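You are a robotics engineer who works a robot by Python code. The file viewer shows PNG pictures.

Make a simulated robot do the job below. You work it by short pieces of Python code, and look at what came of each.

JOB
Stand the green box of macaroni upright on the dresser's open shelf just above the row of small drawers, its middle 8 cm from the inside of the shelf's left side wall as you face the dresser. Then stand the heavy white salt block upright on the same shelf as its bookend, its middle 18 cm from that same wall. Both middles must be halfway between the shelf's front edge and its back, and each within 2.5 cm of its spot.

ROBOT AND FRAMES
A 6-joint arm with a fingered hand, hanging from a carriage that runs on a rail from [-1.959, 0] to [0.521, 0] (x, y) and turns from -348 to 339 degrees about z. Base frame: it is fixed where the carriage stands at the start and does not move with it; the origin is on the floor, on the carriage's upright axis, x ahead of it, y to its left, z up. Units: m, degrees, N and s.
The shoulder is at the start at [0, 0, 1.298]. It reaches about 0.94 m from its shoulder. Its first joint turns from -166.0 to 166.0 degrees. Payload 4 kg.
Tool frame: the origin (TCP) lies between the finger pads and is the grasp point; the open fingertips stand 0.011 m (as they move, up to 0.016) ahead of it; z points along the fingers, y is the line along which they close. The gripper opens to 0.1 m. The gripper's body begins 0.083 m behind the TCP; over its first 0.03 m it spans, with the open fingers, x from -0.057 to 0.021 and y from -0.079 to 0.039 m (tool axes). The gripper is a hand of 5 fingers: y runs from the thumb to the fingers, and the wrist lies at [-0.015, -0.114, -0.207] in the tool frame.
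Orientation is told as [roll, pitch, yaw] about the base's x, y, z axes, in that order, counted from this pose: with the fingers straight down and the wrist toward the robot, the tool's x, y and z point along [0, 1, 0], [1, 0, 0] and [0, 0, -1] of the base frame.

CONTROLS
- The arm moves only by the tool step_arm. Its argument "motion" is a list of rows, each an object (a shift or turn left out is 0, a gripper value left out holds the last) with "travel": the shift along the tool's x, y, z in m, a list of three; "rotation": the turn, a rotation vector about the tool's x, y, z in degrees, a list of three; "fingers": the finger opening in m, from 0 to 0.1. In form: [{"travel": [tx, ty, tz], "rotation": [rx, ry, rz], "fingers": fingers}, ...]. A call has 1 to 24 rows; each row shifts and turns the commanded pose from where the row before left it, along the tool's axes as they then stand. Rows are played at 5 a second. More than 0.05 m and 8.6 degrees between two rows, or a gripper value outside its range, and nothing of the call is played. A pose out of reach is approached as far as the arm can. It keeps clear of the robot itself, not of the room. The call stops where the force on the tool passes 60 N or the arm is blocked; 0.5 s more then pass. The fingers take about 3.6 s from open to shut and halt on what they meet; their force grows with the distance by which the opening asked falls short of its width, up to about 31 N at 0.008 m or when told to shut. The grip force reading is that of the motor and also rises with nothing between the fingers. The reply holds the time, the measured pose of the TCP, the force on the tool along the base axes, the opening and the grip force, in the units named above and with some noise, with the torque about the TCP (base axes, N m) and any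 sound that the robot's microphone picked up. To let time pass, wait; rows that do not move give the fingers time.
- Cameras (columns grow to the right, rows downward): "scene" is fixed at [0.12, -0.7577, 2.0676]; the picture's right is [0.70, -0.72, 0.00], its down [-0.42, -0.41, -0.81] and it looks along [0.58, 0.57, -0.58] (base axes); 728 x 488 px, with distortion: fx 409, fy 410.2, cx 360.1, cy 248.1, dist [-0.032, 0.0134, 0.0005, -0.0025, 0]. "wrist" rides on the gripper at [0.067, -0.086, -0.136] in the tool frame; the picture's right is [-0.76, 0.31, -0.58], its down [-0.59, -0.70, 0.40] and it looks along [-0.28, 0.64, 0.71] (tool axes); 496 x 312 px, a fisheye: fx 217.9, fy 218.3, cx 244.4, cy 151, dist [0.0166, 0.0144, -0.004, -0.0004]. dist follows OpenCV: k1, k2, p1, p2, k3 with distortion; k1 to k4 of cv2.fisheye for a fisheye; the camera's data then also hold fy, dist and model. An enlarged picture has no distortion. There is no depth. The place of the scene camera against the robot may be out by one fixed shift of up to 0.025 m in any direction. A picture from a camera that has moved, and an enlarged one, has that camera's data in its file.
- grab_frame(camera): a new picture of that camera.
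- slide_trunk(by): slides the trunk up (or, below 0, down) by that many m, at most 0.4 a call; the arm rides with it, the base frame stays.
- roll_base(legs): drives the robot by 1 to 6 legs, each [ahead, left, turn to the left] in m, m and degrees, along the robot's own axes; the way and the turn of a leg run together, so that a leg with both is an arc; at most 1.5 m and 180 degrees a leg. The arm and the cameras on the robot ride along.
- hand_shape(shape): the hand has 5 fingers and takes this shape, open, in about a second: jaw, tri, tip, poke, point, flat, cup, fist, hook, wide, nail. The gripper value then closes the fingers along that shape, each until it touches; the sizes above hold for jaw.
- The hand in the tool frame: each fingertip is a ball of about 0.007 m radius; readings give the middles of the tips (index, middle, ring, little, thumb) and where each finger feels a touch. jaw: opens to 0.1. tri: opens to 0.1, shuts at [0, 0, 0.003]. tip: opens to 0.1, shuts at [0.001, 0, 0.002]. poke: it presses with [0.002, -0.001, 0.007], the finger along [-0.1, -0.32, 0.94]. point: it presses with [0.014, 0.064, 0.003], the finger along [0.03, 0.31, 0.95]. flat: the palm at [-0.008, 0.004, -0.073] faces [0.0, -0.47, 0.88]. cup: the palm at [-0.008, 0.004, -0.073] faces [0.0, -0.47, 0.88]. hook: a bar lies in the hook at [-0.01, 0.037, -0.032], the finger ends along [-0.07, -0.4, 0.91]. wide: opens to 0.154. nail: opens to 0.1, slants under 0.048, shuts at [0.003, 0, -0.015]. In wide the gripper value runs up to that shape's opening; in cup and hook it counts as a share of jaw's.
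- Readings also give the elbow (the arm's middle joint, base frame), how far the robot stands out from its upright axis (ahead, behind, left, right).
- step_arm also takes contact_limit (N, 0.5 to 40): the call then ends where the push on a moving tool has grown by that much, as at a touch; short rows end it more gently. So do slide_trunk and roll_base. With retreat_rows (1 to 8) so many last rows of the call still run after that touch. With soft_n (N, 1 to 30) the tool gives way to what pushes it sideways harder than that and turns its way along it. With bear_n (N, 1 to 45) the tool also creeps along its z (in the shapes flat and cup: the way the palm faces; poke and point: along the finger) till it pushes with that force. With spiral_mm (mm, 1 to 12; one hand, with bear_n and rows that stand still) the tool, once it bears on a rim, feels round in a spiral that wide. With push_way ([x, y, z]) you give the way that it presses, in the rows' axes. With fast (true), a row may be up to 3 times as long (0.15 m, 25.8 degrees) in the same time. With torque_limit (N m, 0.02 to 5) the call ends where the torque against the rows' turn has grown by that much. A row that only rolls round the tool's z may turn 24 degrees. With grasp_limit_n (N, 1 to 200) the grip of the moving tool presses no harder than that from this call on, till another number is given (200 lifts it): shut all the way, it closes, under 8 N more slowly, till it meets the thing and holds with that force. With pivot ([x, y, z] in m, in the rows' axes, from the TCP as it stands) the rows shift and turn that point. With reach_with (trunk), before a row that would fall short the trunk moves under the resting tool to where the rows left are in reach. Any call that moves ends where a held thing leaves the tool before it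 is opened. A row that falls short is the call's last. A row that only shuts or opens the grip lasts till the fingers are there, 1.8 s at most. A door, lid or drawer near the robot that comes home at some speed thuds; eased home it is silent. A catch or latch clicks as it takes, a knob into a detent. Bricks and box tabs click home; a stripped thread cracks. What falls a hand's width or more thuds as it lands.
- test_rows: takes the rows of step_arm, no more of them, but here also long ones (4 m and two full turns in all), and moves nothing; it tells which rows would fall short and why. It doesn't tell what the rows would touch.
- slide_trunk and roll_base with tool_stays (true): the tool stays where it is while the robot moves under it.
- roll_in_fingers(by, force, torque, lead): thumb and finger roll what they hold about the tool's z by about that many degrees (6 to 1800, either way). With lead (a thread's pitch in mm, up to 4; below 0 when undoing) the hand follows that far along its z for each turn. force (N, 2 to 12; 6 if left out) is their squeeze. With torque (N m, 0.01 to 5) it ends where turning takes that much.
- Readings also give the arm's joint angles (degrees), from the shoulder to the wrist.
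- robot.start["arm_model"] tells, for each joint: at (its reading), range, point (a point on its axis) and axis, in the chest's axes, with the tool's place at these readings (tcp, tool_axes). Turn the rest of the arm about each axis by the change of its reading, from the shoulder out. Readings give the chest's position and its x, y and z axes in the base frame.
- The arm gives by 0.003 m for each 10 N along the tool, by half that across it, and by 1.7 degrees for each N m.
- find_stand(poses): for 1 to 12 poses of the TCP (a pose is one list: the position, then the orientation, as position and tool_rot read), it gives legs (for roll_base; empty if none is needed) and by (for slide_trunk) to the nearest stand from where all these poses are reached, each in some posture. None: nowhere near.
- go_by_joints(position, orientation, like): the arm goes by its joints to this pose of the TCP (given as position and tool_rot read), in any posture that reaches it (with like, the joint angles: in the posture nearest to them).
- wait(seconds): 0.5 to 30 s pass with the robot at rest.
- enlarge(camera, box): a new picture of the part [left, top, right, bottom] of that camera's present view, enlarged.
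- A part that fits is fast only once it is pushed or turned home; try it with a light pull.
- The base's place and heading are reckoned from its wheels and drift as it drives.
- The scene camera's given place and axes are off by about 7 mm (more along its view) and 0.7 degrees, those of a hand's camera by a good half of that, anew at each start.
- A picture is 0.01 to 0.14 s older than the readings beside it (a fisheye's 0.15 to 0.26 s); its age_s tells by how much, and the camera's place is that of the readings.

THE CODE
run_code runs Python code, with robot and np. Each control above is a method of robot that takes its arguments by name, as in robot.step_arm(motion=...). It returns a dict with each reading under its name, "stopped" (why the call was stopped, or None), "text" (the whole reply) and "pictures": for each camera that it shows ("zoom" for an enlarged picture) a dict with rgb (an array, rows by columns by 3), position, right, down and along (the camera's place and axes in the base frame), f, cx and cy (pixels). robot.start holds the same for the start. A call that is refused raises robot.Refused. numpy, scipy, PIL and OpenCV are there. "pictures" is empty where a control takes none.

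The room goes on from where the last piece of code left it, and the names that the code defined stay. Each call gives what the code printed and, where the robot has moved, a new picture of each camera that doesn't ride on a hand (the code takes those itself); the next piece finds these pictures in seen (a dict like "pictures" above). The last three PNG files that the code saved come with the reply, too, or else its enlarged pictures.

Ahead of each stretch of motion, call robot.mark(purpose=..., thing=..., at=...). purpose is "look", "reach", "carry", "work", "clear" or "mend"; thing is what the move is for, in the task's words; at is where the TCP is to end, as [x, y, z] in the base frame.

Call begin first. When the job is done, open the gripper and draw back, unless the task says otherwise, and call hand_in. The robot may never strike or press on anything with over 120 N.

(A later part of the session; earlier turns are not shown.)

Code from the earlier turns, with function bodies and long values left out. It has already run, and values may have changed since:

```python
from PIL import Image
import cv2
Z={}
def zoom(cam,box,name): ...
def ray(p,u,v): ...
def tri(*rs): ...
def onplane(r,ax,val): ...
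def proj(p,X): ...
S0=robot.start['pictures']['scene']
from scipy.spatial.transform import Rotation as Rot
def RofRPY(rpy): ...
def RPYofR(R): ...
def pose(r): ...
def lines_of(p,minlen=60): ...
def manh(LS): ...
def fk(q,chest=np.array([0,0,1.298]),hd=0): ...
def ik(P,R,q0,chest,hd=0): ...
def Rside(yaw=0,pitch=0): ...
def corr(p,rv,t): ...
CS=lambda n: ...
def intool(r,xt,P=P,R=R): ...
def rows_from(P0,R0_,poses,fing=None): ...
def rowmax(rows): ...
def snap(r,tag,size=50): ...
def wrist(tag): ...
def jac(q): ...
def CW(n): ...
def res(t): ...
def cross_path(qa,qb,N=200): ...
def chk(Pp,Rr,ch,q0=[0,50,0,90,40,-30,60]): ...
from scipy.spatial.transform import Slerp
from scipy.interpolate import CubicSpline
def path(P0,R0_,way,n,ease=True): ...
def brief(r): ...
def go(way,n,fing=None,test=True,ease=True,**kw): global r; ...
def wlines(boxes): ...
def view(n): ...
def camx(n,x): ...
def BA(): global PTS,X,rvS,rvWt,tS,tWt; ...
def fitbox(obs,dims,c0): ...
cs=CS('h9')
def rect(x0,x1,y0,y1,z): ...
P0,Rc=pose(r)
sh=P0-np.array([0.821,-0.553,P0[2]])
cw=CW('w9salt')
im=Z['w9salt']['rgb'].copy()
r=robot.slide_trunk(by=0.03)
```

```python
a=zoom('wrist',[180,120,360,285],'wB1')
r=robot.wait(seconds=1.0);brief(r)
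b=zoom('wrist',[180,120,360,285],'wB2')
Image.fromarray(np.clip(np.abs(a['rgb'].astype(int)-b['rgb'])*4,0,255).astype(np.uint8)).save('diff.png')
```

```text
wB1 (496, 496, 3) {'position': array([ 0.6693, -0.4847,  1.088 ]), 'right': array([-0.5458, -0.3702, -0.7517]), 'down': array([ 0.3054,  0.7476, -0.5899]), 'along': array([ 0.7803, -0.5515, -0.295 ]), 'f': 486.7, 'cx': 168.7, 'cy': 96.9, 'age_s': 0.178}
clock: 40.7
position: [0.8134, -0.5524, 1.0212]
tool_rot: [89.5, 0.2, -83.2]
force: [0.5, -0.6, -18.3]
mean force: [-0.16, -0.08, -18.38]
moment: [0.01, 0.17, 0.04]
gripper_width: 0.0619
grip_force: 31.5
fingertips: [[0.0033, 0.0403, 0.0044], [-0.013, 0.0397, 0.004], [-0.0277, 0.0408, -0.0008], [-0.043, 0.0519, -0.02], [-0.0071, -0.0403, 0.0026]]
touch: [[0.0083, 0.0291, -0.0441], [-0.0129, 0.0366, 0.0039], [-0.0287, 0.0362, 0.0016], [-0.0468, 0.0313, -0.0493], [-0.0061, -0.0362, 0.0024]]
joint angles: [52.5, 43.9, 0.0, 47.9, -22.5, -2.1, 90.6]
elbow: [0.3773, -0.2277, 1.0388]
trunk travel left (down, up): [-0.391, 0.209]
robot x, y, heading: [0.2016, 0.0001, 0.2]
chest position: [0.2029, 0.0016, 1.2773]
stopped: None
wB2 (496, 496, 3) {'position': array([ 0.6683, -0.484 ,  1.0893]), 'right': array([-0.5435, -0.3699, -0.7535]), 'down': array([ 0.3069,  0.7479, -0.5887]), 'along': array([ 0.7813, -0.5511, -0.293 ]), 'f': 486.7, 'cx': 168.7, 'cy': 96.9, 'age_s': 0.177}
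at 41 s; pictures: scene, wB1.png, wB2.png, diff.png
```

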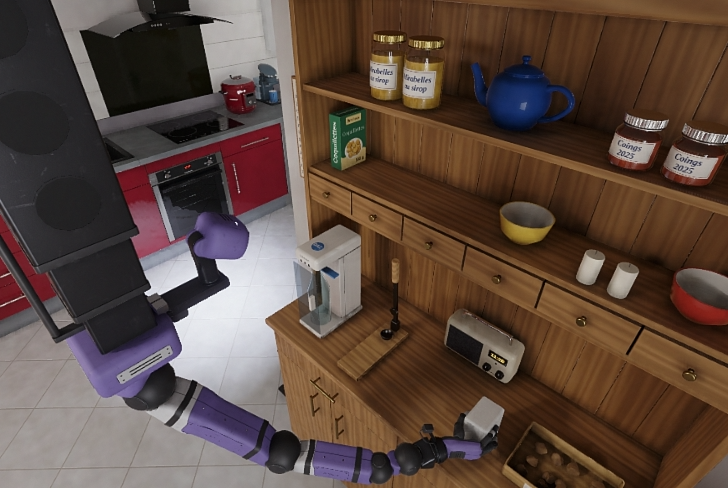

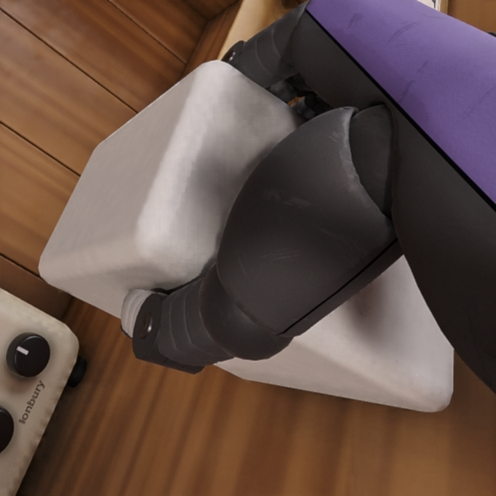

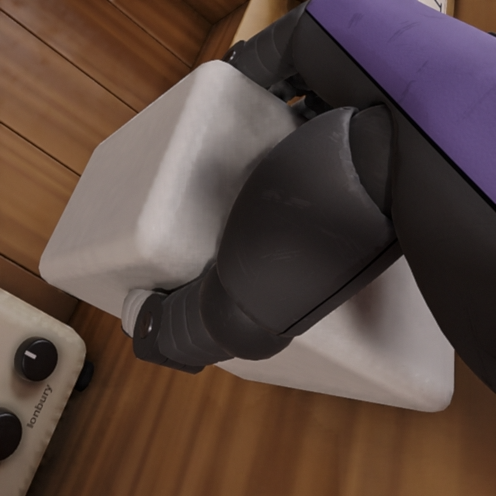

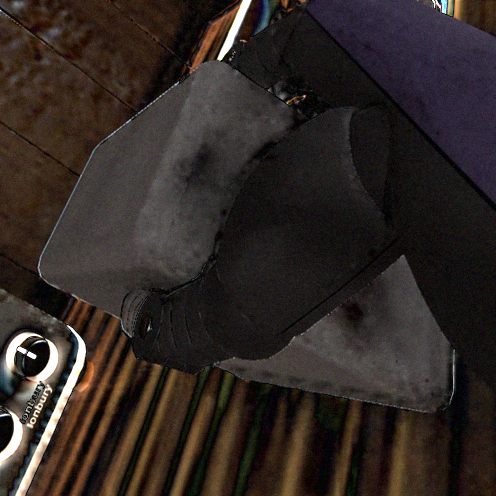

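```python
robot.mark(purpose='carry',thing='white salt block',at=[1.036,0.098,1.572])
r=robot.slide_trunk(by=0.20);brief(r)
r12=r;snap(r,'hC',90);c=zoom('wrist',[180,120,360,285],'wC')
Image.fromarray(np.clip(np.abs(c['rgb'].astype(int)-b['rgb'])*4,0,255).astype(np.uint8)).save('diff.png')
```

```text
clock: 43.7
position: [0.8157, -0.552, 1.2212]
tool_rot: [89.5, 0.2, -83.2]
force: [-0.4, 0.1, -18.1]
moment: [0.01, 0.19, 0.02]
gripper_width: 0.0619
grip_force: 31.1
fingertips: [[0.0033, 0.0403, 0.0044], [-0.013, 0.0397, 0.004], [-0.0277, 0.0408, -0.0008], [-0.0428, 0.0528, -0.0211], [-0.0071, -0.0403, 0.0026]]
touch: [[0.0078, 0.0291, -0.0439], [-0.0132, 0.0359, 0.0039], [-0.0282, 0.0359, 0.0013], [-0.0463, 0.0308, -0.049], [-0.0076, -0.0363, 0.0016]]
joint angles: [52.4, 44.0, 0.0, 47.8, -22.4, -2.0, 90.6]
elbow: [0.3776, -0.2256, 1.235]
trunk travel left (down, up): [-0.591, 0.009]
robot x, y, heading: [0.2016, 0.0001, 0.2]
chest position: [0.202, 0.0007, 1.4771]
stopped: None
hC [[477.0, 234.0], [467.0, 255.0], [459.0, 283.0], [461.0, 346.0], [306.0, 164.0]]
wC (496, 496, 3) {'position': array([ 0.6703, -0.483 ,  1.289 ]), 'right': array([-0.5433, -0.3706, -0.7533]), 'down': array([ 0.3077,  0.7469, -0.5894]), 'along': array([ 0.7811, -0.5521, -0.2918]), 'f': 486.7, 'cx': 168.7, 'cy': 96.9, 'age_s': 0.208}
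at 44 s; pictures: scene, hC.png, wC.png, diff.png
```

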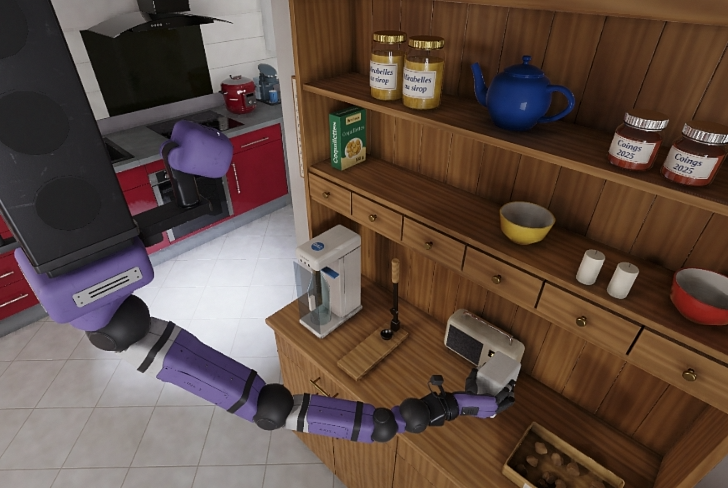

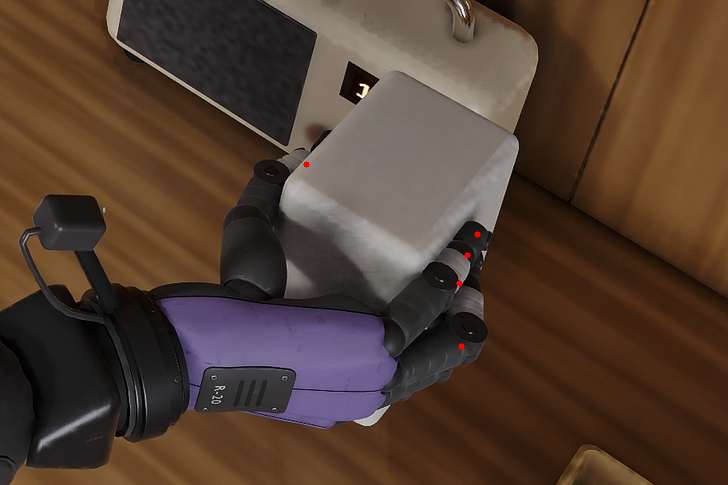

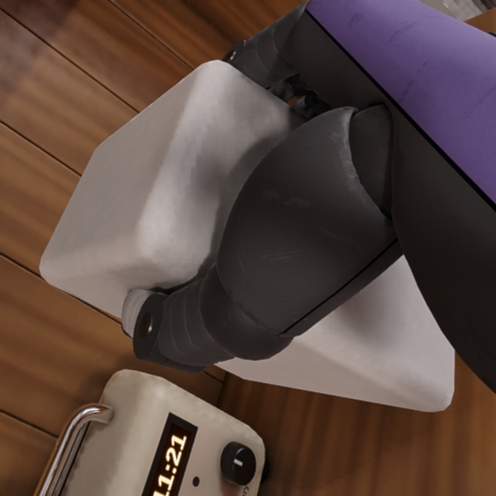

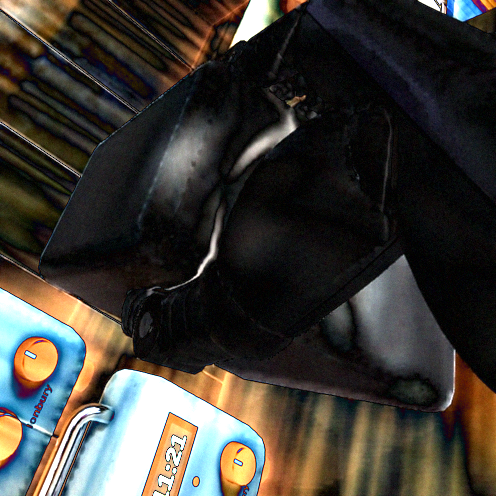

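```python
SD=np.array([0.102,0.065,0.117])
cs,cw=CS('hA'),CW('wA')
xa=fitbox([(cs,(1,1,1),(398,58)),(cs,(1,-1,1),(506,133)),(cs,(-1,1,1),(299,181)),(cs,(-1,-1,1),(406,260)),
 (cw,(-1,-1,1),(263.5,131.5)),(cw,(1,-1,1),(207,165.5)),(cw,(1,1,1),(179.5,217.5)),(cw,(-1,1,-1),(338,272.5))],SD,[0.83,-0.55,0.96])
cs,cw=CS('hC'),CW('wC')
xs=fitbox([(cs,(1,1,1),(394,70)),(cs,(1,-1,1),(518,139)),(cs,(-1,1,1),(289,180)),(cs,(-1,-1,1),(418,256)),(cs,(-1,-1,-1),(369,425)),
 (cw,(-1,-1,1),(217,60)),(cw,(1,-1,1),(97,147)),(cw,(1,1,1),(40,273)),(cw,(-1,1,-1),(447,407))],SD,[0.83,-0.55,1.18])
P0,Rc=pose(r)
Ms=Rot.from_rotvec(xs[3:]).as_matrix();cT=Rc.T@(xs[:3]-P0);MT=Rc.T@Ms
Rplace=Ms.T@Rc;Pplace=np.array([1.048,0.0985,1.479+0.06])-Rplace@cT
print(Pplace,RPYofR(Rplace))
Rz=lambda a:Rot.from_euler('z',a,degrees=True).as_matrix()
wayB=[([0.815,-0.40,1.44],Rz(-5)@Rplace),([0.84,-0.21,1.595],Rz(-6)@Rplace),([0.90,-0.04,1.615],Rz(-2)@Rplace),([0.985,0.075,1.607],Rplace)]
q=r['joint angles']
import itertools
SG=np.array(list(itertools.product((-1,1),repeat=3)))
for Pp,Rr in path(P0,Rc,wayB,24):
    c=chk(Pp,Rr,[0.203,0,1.477],q);q=c[0]
    cor=Pp+(cT+(SG*[0.0525,0.034,0.06])@MT.T)@Rr.T
    print(Pp,*c,'xmax %.3f zmin %.3f ymax %.3f'%(cor[:,0].max(),cor[:,2].min(),cor[:,1].max()))
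print(chk(Pplace,Rplace,[0.203,0,1.477],q),chk(Pplace+[0,0,0.02],Rplace,[0.203,0,1.477],q))
```

```text
centre [ 0.8298 -0.5535  0.9591] rot [-1.6095 -0.2341 -1.0158] res 0.0014530175038589555
centre [ 0.8254 -0.5531  1.1792] rot [-3.4691  4.6727 -0.3266] res 0.001549881024169697
[1.0349 0.097  1.5801] [ 94.564    3.0725 -82.7284]
[ 0.8155 -0.545   1.2322] [ 52.  42.   0.  53. -22.  -5.  92.] 0.0 -0.081 xmax 0.883 zmin 1.125 ymax -0.508
[ 0.815  -0.5299  1.2558] [ 51.  39.   0.  62. -20. -11.  95.] 0.0 -0.097 xmax 0.882 zmin 1.149 ymax -0.493
[ 0.8144 -0.5096  1.2872] [ 49.  37.   0.  72. -18. -17.  97.] 0.0 -0.113 xmax 0.882 zmin 1.181 ymax -0.472
[ 0.8139 -0.4889  1.3185] [ 47.  36.   0.  80. -16. -24.  99.] 0.0 -0.123 xmax 0.882 zmin 1.213 ymax -0.451
[ 0.8137 -0.4677  1.3496] [ 45.  35.   0.  86. -14. -29. 100.] 0.0 -0.118 xmax 0.882 zmin 1.245 ymax -0.430
[ 0.8137 -0.4458  1.3804] [ 42.  35.   0.  92. -11. -35. 100.] 0.0 -0.105 xmax 0.882 zmin 1.277 ymax -0.408
[ 0.8142 -0.423   1.411 ] [ 40.  35.   0.  97.  -7. -41.  99.] 0.0 -0.091 xmax 0.882 zmin 1.309 ymax -0.384
[ 0.815  -0.3991  1.4411] [ 36.  36.   0. 102.  -2. -46.  97.] 0.0 -0.078 xmax 0.883 zmin 1.340 ymax -0.360
[ 0.8164 -0.3739  1.4708] [ 33.  38.   0. 105.   4. -51.  92.] 0.0 -0.065 xmax 0.885 zmin 1.370 ymax -0.335
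[ 0.8185 -0.3475  1.4992] [ 28.  40.   0. 108.  12. -56.  85.] 0.0 -0.054 xmax 0.887 zmin 1.398 ymax -0.309
[ 0.8214 -0.3196  1.5259] [ 23.  43.   0. 110.  24. -59.  74.] 0.0 -0.046 xmax 0.890 zmin 1.425 ymax -0.281
[ 0.8252 -0.2903  1.55  ] [ 17.  47.   0. 111.  39. -60.  60.] 0.0 -0.045 xmax 0.894 zmin 1.449 ymax -0.251
[ 0.8302 -0.2594  1.571 ] [ 12.  51.   0. 111.  53. -59.  46.] 0.0 -0.049 xmax 0.899 zmin 1.470 ymax -0.220
[ 0.8364 -0.2268  1.5882] [  6.  55.   0. 110.  63. -56.  36.] 0.0 -0.056 xmax 0.905 zmin 1.487 ymax -0.187
[ 0.8441 -0.1925  1.6008] [  1.  58.   0. 109.  69. -53.  30.] 0.0 -0.065 xmax 0.913 zmin 1.500 ymax -0.153
[ 0.8534 -0.1568  1.609 ] [ -3.  60.   0. 107.  72. -50.  27.] 0.0 -0.073 xmax 0.922 zmin 1.508 ymax -0.118
[ 0.8647 -0.1207  1.6136] [ -7.  61.   0. 105.  73. -46.  27.] 0.0 -0.082 xmax 0.933 zmin 1.512 ymax -0.083
[ 0.8783 -0.0848  1.6154] [-11.  62.   0. 102.  72. -43.  29.] 0.0 -0.092 xmax 0.946 zmin 1.514 ymax -0.047
[ 0.8945 -0.0502  1.6153] [-15.  63.   0.  98.  71. -40.  32.] 0.0 -0.102 xmax 0.961 zmin 1.514 ymax -0.013
[ 0.9136 -0.0174  1.6141] [-17.  64.   0.  92.  69. -36.  36.] 0.0 -0.113 xmax 0.980 zmin 1.513 ymax 0.019
[0.9352 0.0135 1.6122] [-20.  66.   0.  85.  67. -33.  42.] 0.0 -0.123 xmax 1.001 zmin 1.511 ymax 0.050
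[0.9584 0.0431 1.6098] [-21.  68.   0.  77.  64. -29.  47.] 0.0 -0.119 xmax 1.024 zmin 1.509 ymax 0.079
[0.9765 0.0649 1.6079] [-22.  70.   0.  70.  63. -27.  52.] 0.0 -0.108 xmax 1.042 zmin 1.507 ymax 0.101
[0.985 0.075 1.607] [-23.  71.   0.  67.  62. -25.  54.] 0.0 -0.102 xmax 1.051 zmin 1.506 ymax 0.110
(array([-23.,  77.,   0.,  45.,  56., -17.,  69.]), np.float64(0.0), np.float64(-0.065)) (array([-23.,  80.,   0.,  43.,  56., -18.,  68.]), np.float64(0.0), np.float64(-0.062))
at 44 s; pictures: none, as the robot has not moved
```

```python
Ms=Rot.from_rotvec([-2.6,4.7,0],degrees=True).as_matrix();MT=Rc.T@Ms
Rplace=Ms.T@Rc;Pplace=np.array([1.048,0.0985,1.479+0.06])-Rplace@cT;print(Pplace)
def path(P0,R0_,way,n,ease=True):
    Ps=np.array([P0]+[np.array(w[0],float) for w in way]);Rs=Rot.from_matrix([R0_]+[w[1] for w in way])
    d=np.r_[0,np.cumsum(np.linalg.norm(np.diff(Ps,axis=0),axis=1)+1e-6)];d/=d[-1]
    cs=CubicSpline(d,Ps,bc_type='natural');sl=Slerp(d,Rs)
    w=np.ones(n)
    if ease and n>=12: w[:3]=[0.25,0.55,0.85];w[-4:]=[0.85,0.65,0.4,0.2]
    elif ease and n>=5: w[0]=w[-1]=0.35;w[1]=w[-2]=0.75
    s=np.clip(np.cumsum(w)/w.sum(),0,1)
    return [(cs(x),sl(x).as_matrix()) for x in s]
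wayB=[([0.81,-0.40,1.44],Rz(-5)@Rplace),([0.84,-0.21,1.595],Rz(-6)@Rplace),([0.90,-0.04,1.615],Rz(-2)@Rplace),([0.975,0.058,1.608],Rplace),([1.026,0.09,1.602],Rplace)]
robot.mark(purpose='carry',thing='white salt block',at=[float(x) for x in Pplace.round(3)])
go(wayB,24)
r13=r;snap(r,'hD',110);wrist('wD0');zoom('wrist',[180,120,360,285],'wD');
```

```text
[1.0349 0.0977 1.5801]
(24, np.float64(0.04376185189108458), np.float64(1.16636013871954))
clock: 49.6
position: [1.023, 0.0901, 1.6063]
tool_rot: [94.7, 2.3, -83.1]
force: [0.8, 0.4, -19.1]
moment: [-0.03, 0.26, 0.02]
gripper_width: 0.0622
grip_force: 31.0
fingertips: [[0.0033, 0.0403, 0.0044], [-0.013, 0.0397, 0.004], [-0.0277, 0.0408, -0.0008], [-0.0428, 0.0528, -0.0211], [-0.0071, -0.0403, 0.0026]]
touch: [[0.0076, 0.0285, -0.0439], [-0.0128, 0.0367, 0.0034], [-0.0289, 0.0352, 0.0015], [-0.0471, 0.0308, -0.0496], [-0.0069, -0.0348, 0.0018]]
joint angles: [-22.7, 77.3, 0.0, 49.8, 57.5, -19.2, 64.0]
elbow: [0.5453, 0.139, 1.4342]
trunk travel left (down, up): [-0.591, 0.009]
robot x, y, heading: [0.2016, 0.0001, 0.2]
chest position: [0.202, 0.0, 1.4783]
stopped: None
hD [[439.0, 238.0], [438.0, 260.0], [435.0, 282.0], [432.0, 317.0], [346.0, 224.0]]
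wD (496, 496, 3) {'position': array([0.8726, 0.1559, 1.6636]), 'right': array([-0.4755, -0.3373, -0.8124]), 'down': array([ 0.355 ,  0.7714, -0.5281]), 'along': array([ 0.8049, -0.5395, -0.2471]), 'f': 486.7, 'cx': 168.7, 'cy': 96.9, 'age_s': 0.184}
at 50 s; pictures: scene, hD.png, wD0.png, wD.png
```

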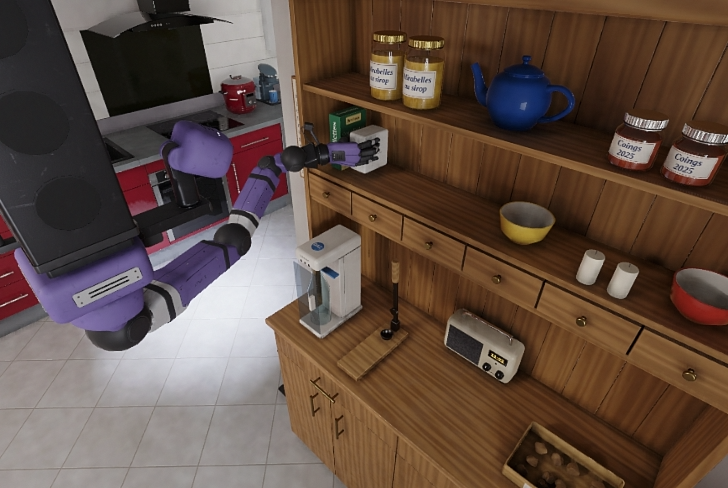

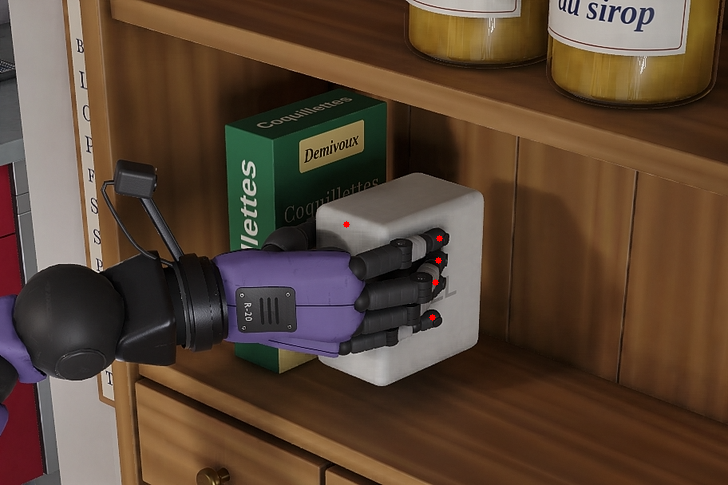

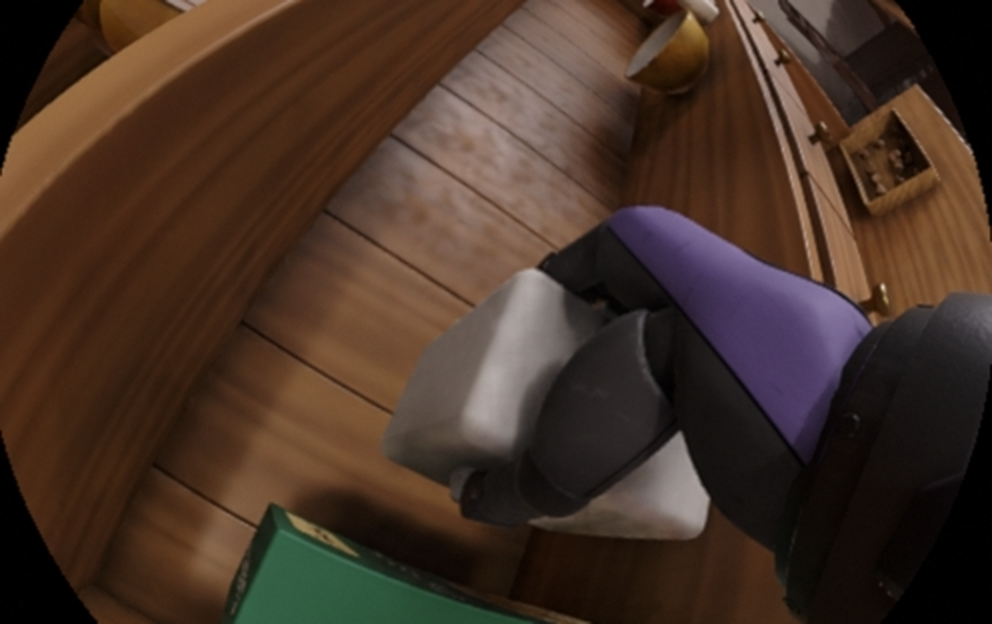

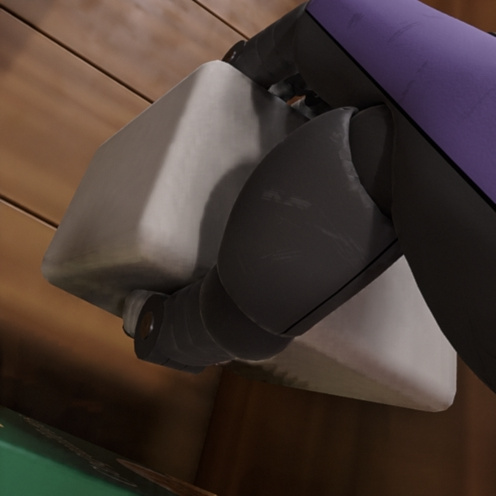

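```python
cs,cw=CS('hD'),CW('wD')
xs=fitbox([(cs,(1,1,1),(416,172)),(cs,(1,-1,1),(484,192)),(cs,(-1,1,1),(316,207)),(cs,(1,-1,-1),(477,344)),(cs,(-1,-1,-1),(382,387)),
 (cw,(-1,-1,1),(217,60)),(cw,(1,-1,1),(100,149)),(cw,(1,1,1),(43,275)),(cw,(-1,1,-1),(450,408))],SD,[1.04,0.09,1.56])
P0,Rc=pose(r)
tgt=P0+np.array([1.048,0.0985,1.539])-xs[:3];print(tgt)
assert np.linalg.norm(tgt-Pplace)<0.008 and np.degrees(np.linalg.norm(xs[3:5]))<3
robot.mark(purpose='carry',thing='white salt block',at=[float(x) for x in (tgt-[0,0,0.005]).round(3)])
poses=path(P0,Rc,[(tgt+[0,0,0.006],Rc)],3)+[(tgt+[0,0,0.006-0.0018*i],Rc) for i in range(1,12)]
rows=rows_from(P0,Rc,poses)
t=robot.test_rows(motion=rows)['text'];assert t.startswith('every row'),t
r=robot.step_arm(motion=rows,contact_limit=17);brief(r)
r14=r;snap(r,'hE',110);wrist('wE')
```

```text
centre [1.0362 0.091  1.5655] rot [-0.9295  0.4312 -0.32  ] res 0.002244926103355138
[1.0348 0.0976 1.5798]
clock: 53.2
position: [1.0339, 0.0955, 1.5785]
tool_rot: [94.7, 2.1, -83.1]
force: [-2.7, -0.5, -9.2]
moment: [-0.01, 0.29, 0.0]
gripper_width: 0.062
grip_force: 31.0
fingertips: [[0.0053, 0.0391, 0.004], [-0.0127, 0.0401, 0.0037], [-0.0277, 0.0408, -0.0008], [-0.0429, 0.0526, -0.0196], [-0.0067, -0.0402, 0.0023]]
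touch: [[0.0086, 0.0279, -0.0443], [-0.0117, 0.0358, 0.0035], [-0.0281, 0.0369, 0.0011], [-0.047, 0.0309, -0.0493], [-0.0059, -0.0349, 0.0023]]
joint angles: [-22.7, 76.6, 0.0, 45.4, 56.2, -16.3, 68.5]
elbow: [0.5429, 0.1415, 1.4246]
trunk travel left (down, up): [-0.591, 0.009]
robot x, y, heading: [0.2016, 0.0001, 0.2]
chest position: [0.2024, 0.0, 1.4783]
stopped in row 14: the force on the tool changed by as much as was asked; the commanded pose now lies on the row's line, as far along as the tool got
stopped: stopped in row 14: the force on the tool changed by as much as was asked; the commanded pose now lies on the row's line, as far along as the tool got
hE [[436.0, 236.0], [437.0, 260.0], [434.0, 281.0], [432.0, 315.0], [346.0, 223.0]]
at 53 s; pictures: scene, hE.png, wE.png
```

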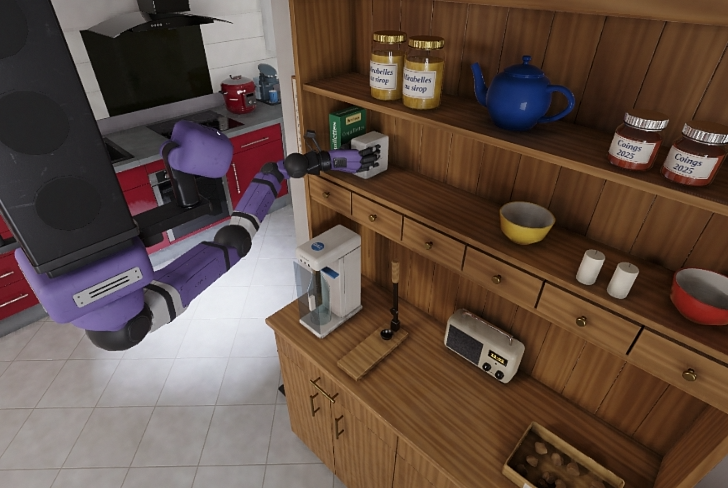

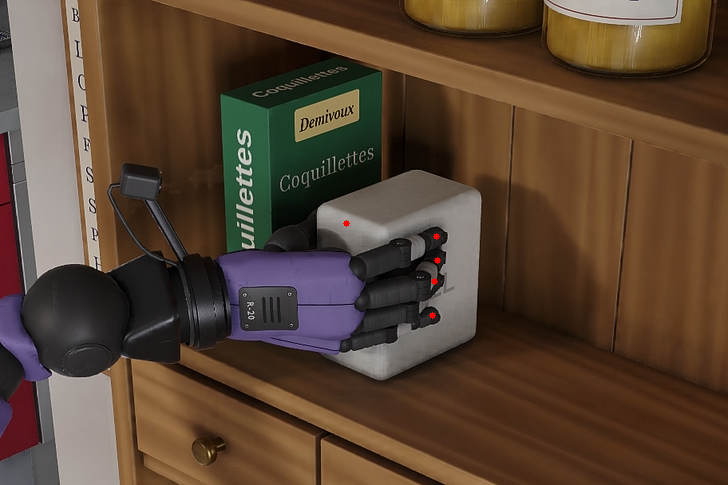

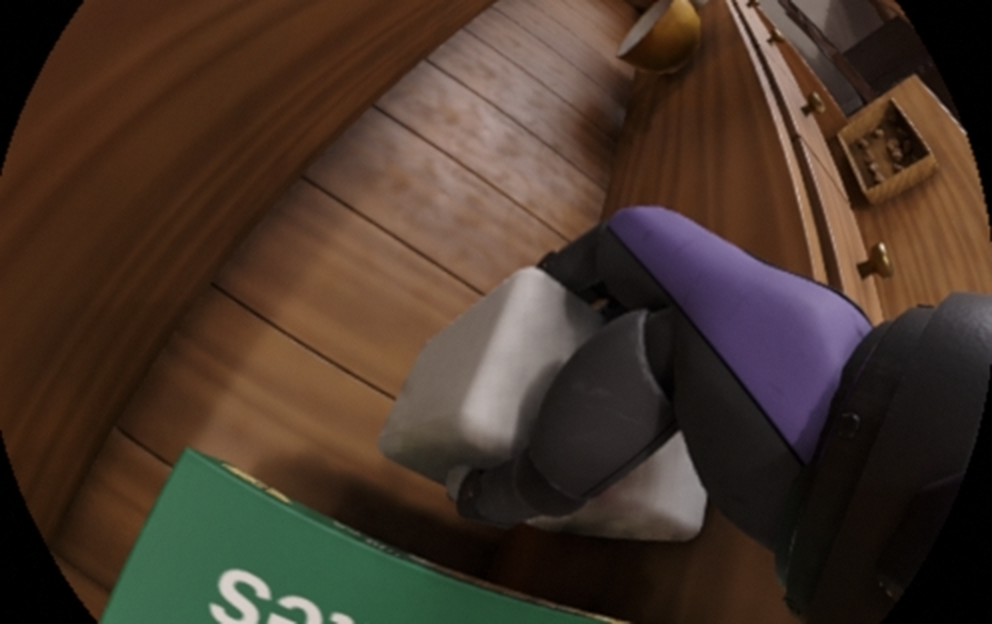

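```python
cs=CS('hE')
bb=np.array([onplane(ray(cs,*uv),2,1.4805) for uv in [(381,381),(476,335)]]);print(bb,'centre',bb.mean(0)+[0,0.0325,0])
robot.mark(purpose='clear',thing='white salt block',at=[0.83,0.096,1.577])
P0,Rc=pose(r)
rows=rows_from(P0,Rc,[(P0+[0,0,-0.002],Rc)])+[{'fingers':0.088}]
r=robot.step_arm(motion=rows);brief(r)
snap(r,'hF',110)
assert r['gripper_width']>0.08 and r['stopped'] is None and np.linalg.norm(r['force'])<4
r=robot.roll_base(legs=[[-0.2,0,0]]);brief(r)
zoom('scene',[295,90,425,200],'zend');wrist('wG')
```

```text
[[0.9986 0.069  1.4805]
 [1.107  0.0697 1.4805]] centre [1.0528 0.1019 1.4805]
clock: 54.9
position: [1.0338, 0.0955, 1.5801]
tool_rot: [95.1, 2.0, -83.1]
force: [-1.9, -1.5, 0.1]
moment: [-0.13, 0.07, -0.01]
gripper_width: 0.0777
grip_force: 4.7
fingertips: [[0.0055, 0.0477, 0.002], [-0.0108, 0.0486, 0.0037], [-0.0277, 0.0508, 0.0007], [-0.0439, 0.0545, -0.0214], [0.0014, -0.0485, 0.0025]]
touch: [-, -, -, [-0.0466, 0.031, -0.0495], [0.0017, -0.0408, -0.036]]
joint angles: [-22.7, 76.3, 0.0, 45.8, 56.0, -16.1, 68.5]
elbow: [0.5464, 0.1432, 1.425]
trunk travel left (down, up): [-0.591, 0.009]
robot x, y, heading: [0.2016, 0.0001, 0.2]
chest position: [0.2029, 0.0001, 1.4768]
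stopped: None
hF [[445.0, 238.0], [447.0, 258.0], [447.0, 282.0], [433.0, 316.0], [337.0, 208.0]]
Traceback (most recent call last):
  File "code44", line 9, in <module>
    assert r['gripper_width']>0.08 and r['stopped'] is None and np.linalg.norm(r['force'])<4
           ^^^^^^^^^^^^^^^^^^^^^^^^^^^^^^^^^^^^^^^^^^^^^^^^^^^^^^^^^^^^^^^^^^^^^^^^^^^^^^^^^
AssertionError
at 55 s; pictures: scene, hF.png
```

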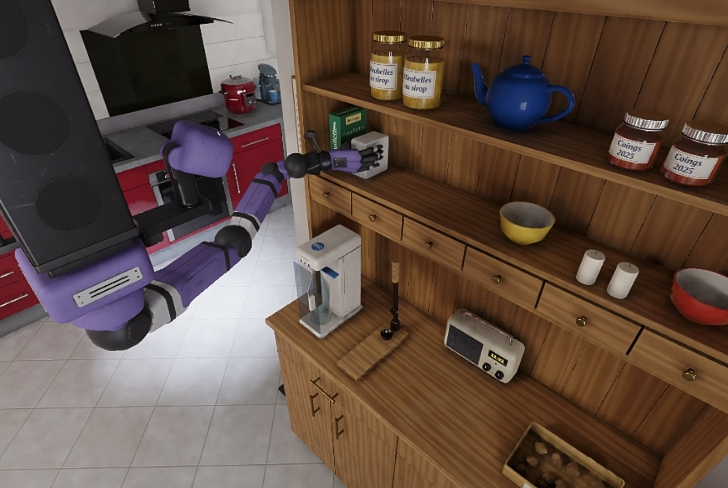

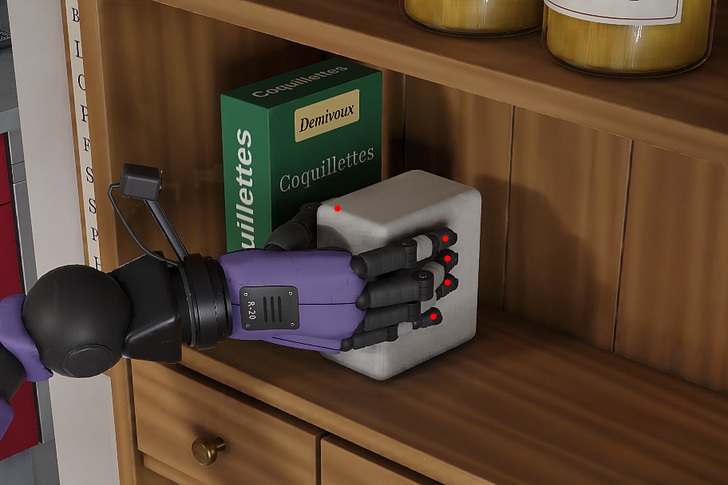

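```python
robot.mark(purpose='clear',thing='white salt block',at=[0.81,0.095,1.58])
P0,Rc=pose(r)
rows=rows_from(P0,Rc,[(P0+[-d,0,0],Rc) for d in (0.002,0.007,0.016,0.03,0.046,0.058,0.064)],fing=0.094)
r=robot.step_arm(motion=rows);brief(r)
assert r['gripper_width']>0.085 and r['stopped'] is None and np.linalg.norm(r['force'])<3
r=robot.roll_base(legs=[[-0.16,0,0]]);brief(r)
zoom('scene',[295,90,425,200],'zend');wrist('wG')
```

```text
clock: 57.3
position: [0.9726, 0.0958, 1.5732]
tool_rot: [94.7, 2.1, -83.1]
force: [-0.6, 0.3, -0.7]
moment: [-0.04, 0.01, -0.02]
gripper_width: 0.0968
grip_force: 0.0
fingertips: [[0.0063, 0.0519, 0.001], [-0.0113, 0.0533, 0.0039], [-0.0283, 0.0547, -0.0001], [-0.0427, 0.051, -0.0188], [-0.0003, -0.0548, 0.0032]]
joint angles: [-25.6, 66.5, 0.0, 70.2, 63.2, -22.3, 54.0]
elbow: [0.5233, 0.1539, 1.364]
trunk travel left (down, up): [-0.591, 0.009]
robot x, y, heading: [0.2016, 0.0001, 0.2]
chest position: [0.203, 0.0002, 1.4768]
stopped: None
clock: 58.9
position: [0.8136, 0.0969, 1.5739]
tool_rot: [94.8, 2.1, -83.0]
force: [-0.3, 0.7, -0.3]
moment: [-0.01, 0.0, 0.01]
gripper_width: 0.0968
grip_force: 0.1
fingertips: [[0.0063, 0.0519, 0.001], [-0.0113, 0.0533, 0.0039], [-0.0283, 0.0547, -0.0001], [-0.0427, 0.051, -0.0188], [-0.0003, -0.0548, 0.0032]]
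joint angles: [-25.6, 66.5, 0.0, 70.2, 63.2, -22.3, 54.0]
elbow: [0.3659, 0.1534, 1.3655]
trunk travel left (down, up): [-0.591, 0.009]
robot x, y, heading: [0.0438, -0.0006, -0.1]
chest position: [0.0445, 0.0009, 1.477]
stopped: None
zend (485, 728, 3) {'position': array([ 0.12  , -0.7577,  2.0676]), 'right': array([ 0.6982, -0.7159,  0.    ]), 'down': array([-0.4174, -0.407 , -0.8125]), 'along': array([ 0.5817,  0.5673, -0.583 ]), 'f': 1793.4, 'cx': 363.3, 'cy': 695.7, 'age_s': 0.05}
at 59 s; pictures: scene, zend.png, wG.png
```

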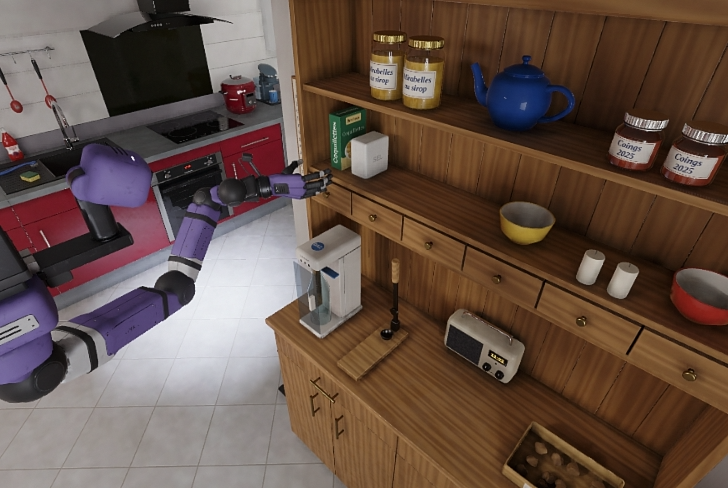

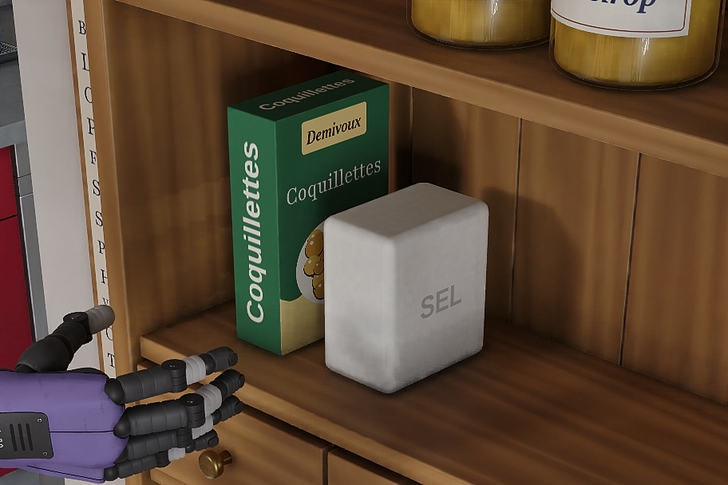

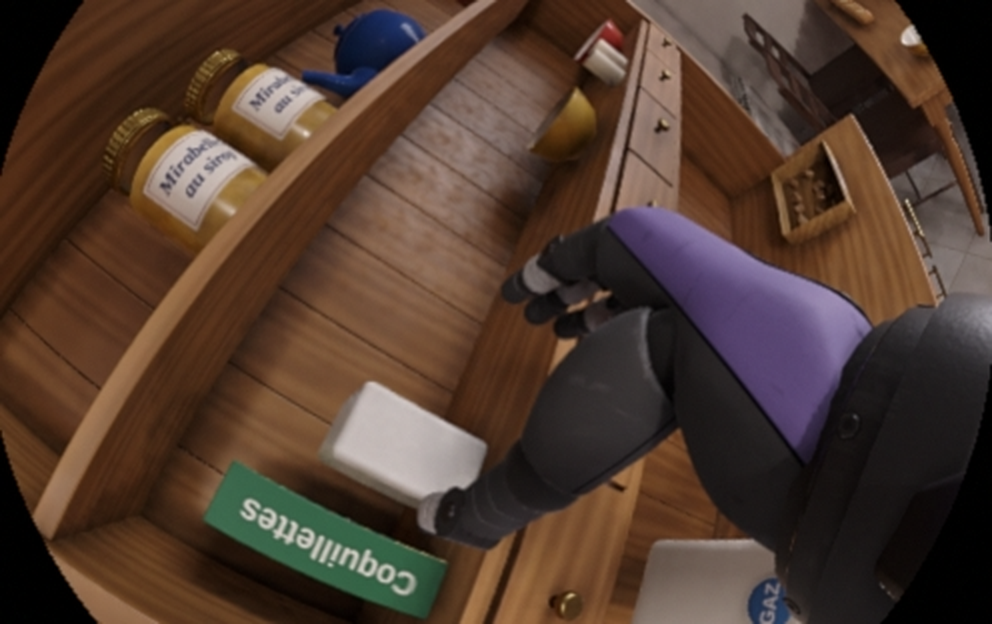

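```python
cs=CS('zend');zs_=1.479
corner=onplane(ray(cs,142,337),2,zs_);back=onplane(ray(cs,619,366),2,zs_);mid=(corner[0]+back[0])/2
print('corner',corner,'back',back,'mid',mid)
bt=np.array([onplane(ray(cs,*uv),2,zs_+0.18) for uv in [(227,106),(388,84)]]).mean(0)
st=np.array([onplane(ray(cs,*uv),2,zs_+0.1185) for uv in [(324,218),(393,238),(489,203),(424,181)]]).mean(0)
sb=np.array([onplane(ray(cs,*uv),2,zs_+0.0015) for uv in [(326,367),(482,349)]]).mean(0)
for n,c in (('box',bt),('salt top',st),('salt bottom',sb)): print(n,c,'from wall %.3f, off mid-depth %.3f'%(corner[1]-c[1],c[0]-mid))
now=robot.grab_frame(camera='scene')['pictures']['scene']['rgb']
Image.fromarray(np.clip(np.abs(now.astype(int)-S0['rgb'])*3,0,255).astype(np.uint8)).save('diff.png')
```

```text
corner [0.9407 0.2774 1.479 ] back [ 1.1566 -0.0233  1.479 ] mid 1.048643206192018
box [1.0507 0.199  1.659 ] from wall 0.078, off mid-depth 0.002
salt top [1.0524 0.1006 1.5975] from wall 0.177, off mid-depth 0.004
salt bottom [1.0524 0.1015 1.4805] from wall 0.176, off mid-depth 0.004
at 59 s; pictures: diff.png
```

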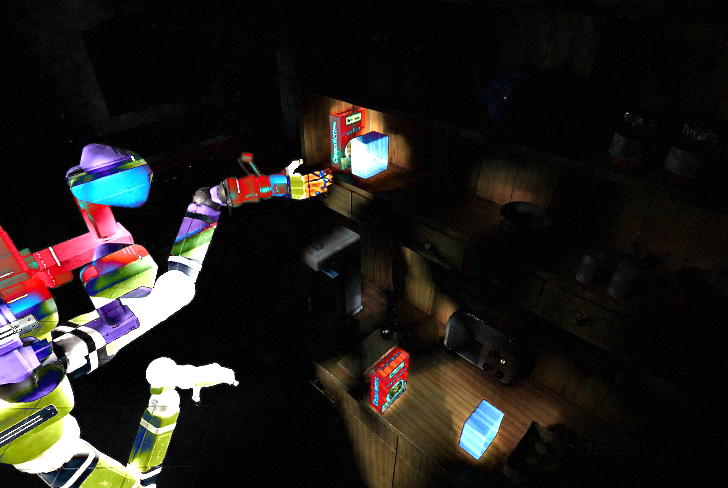

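Request:
hand_in()

```text
Handed in.
```

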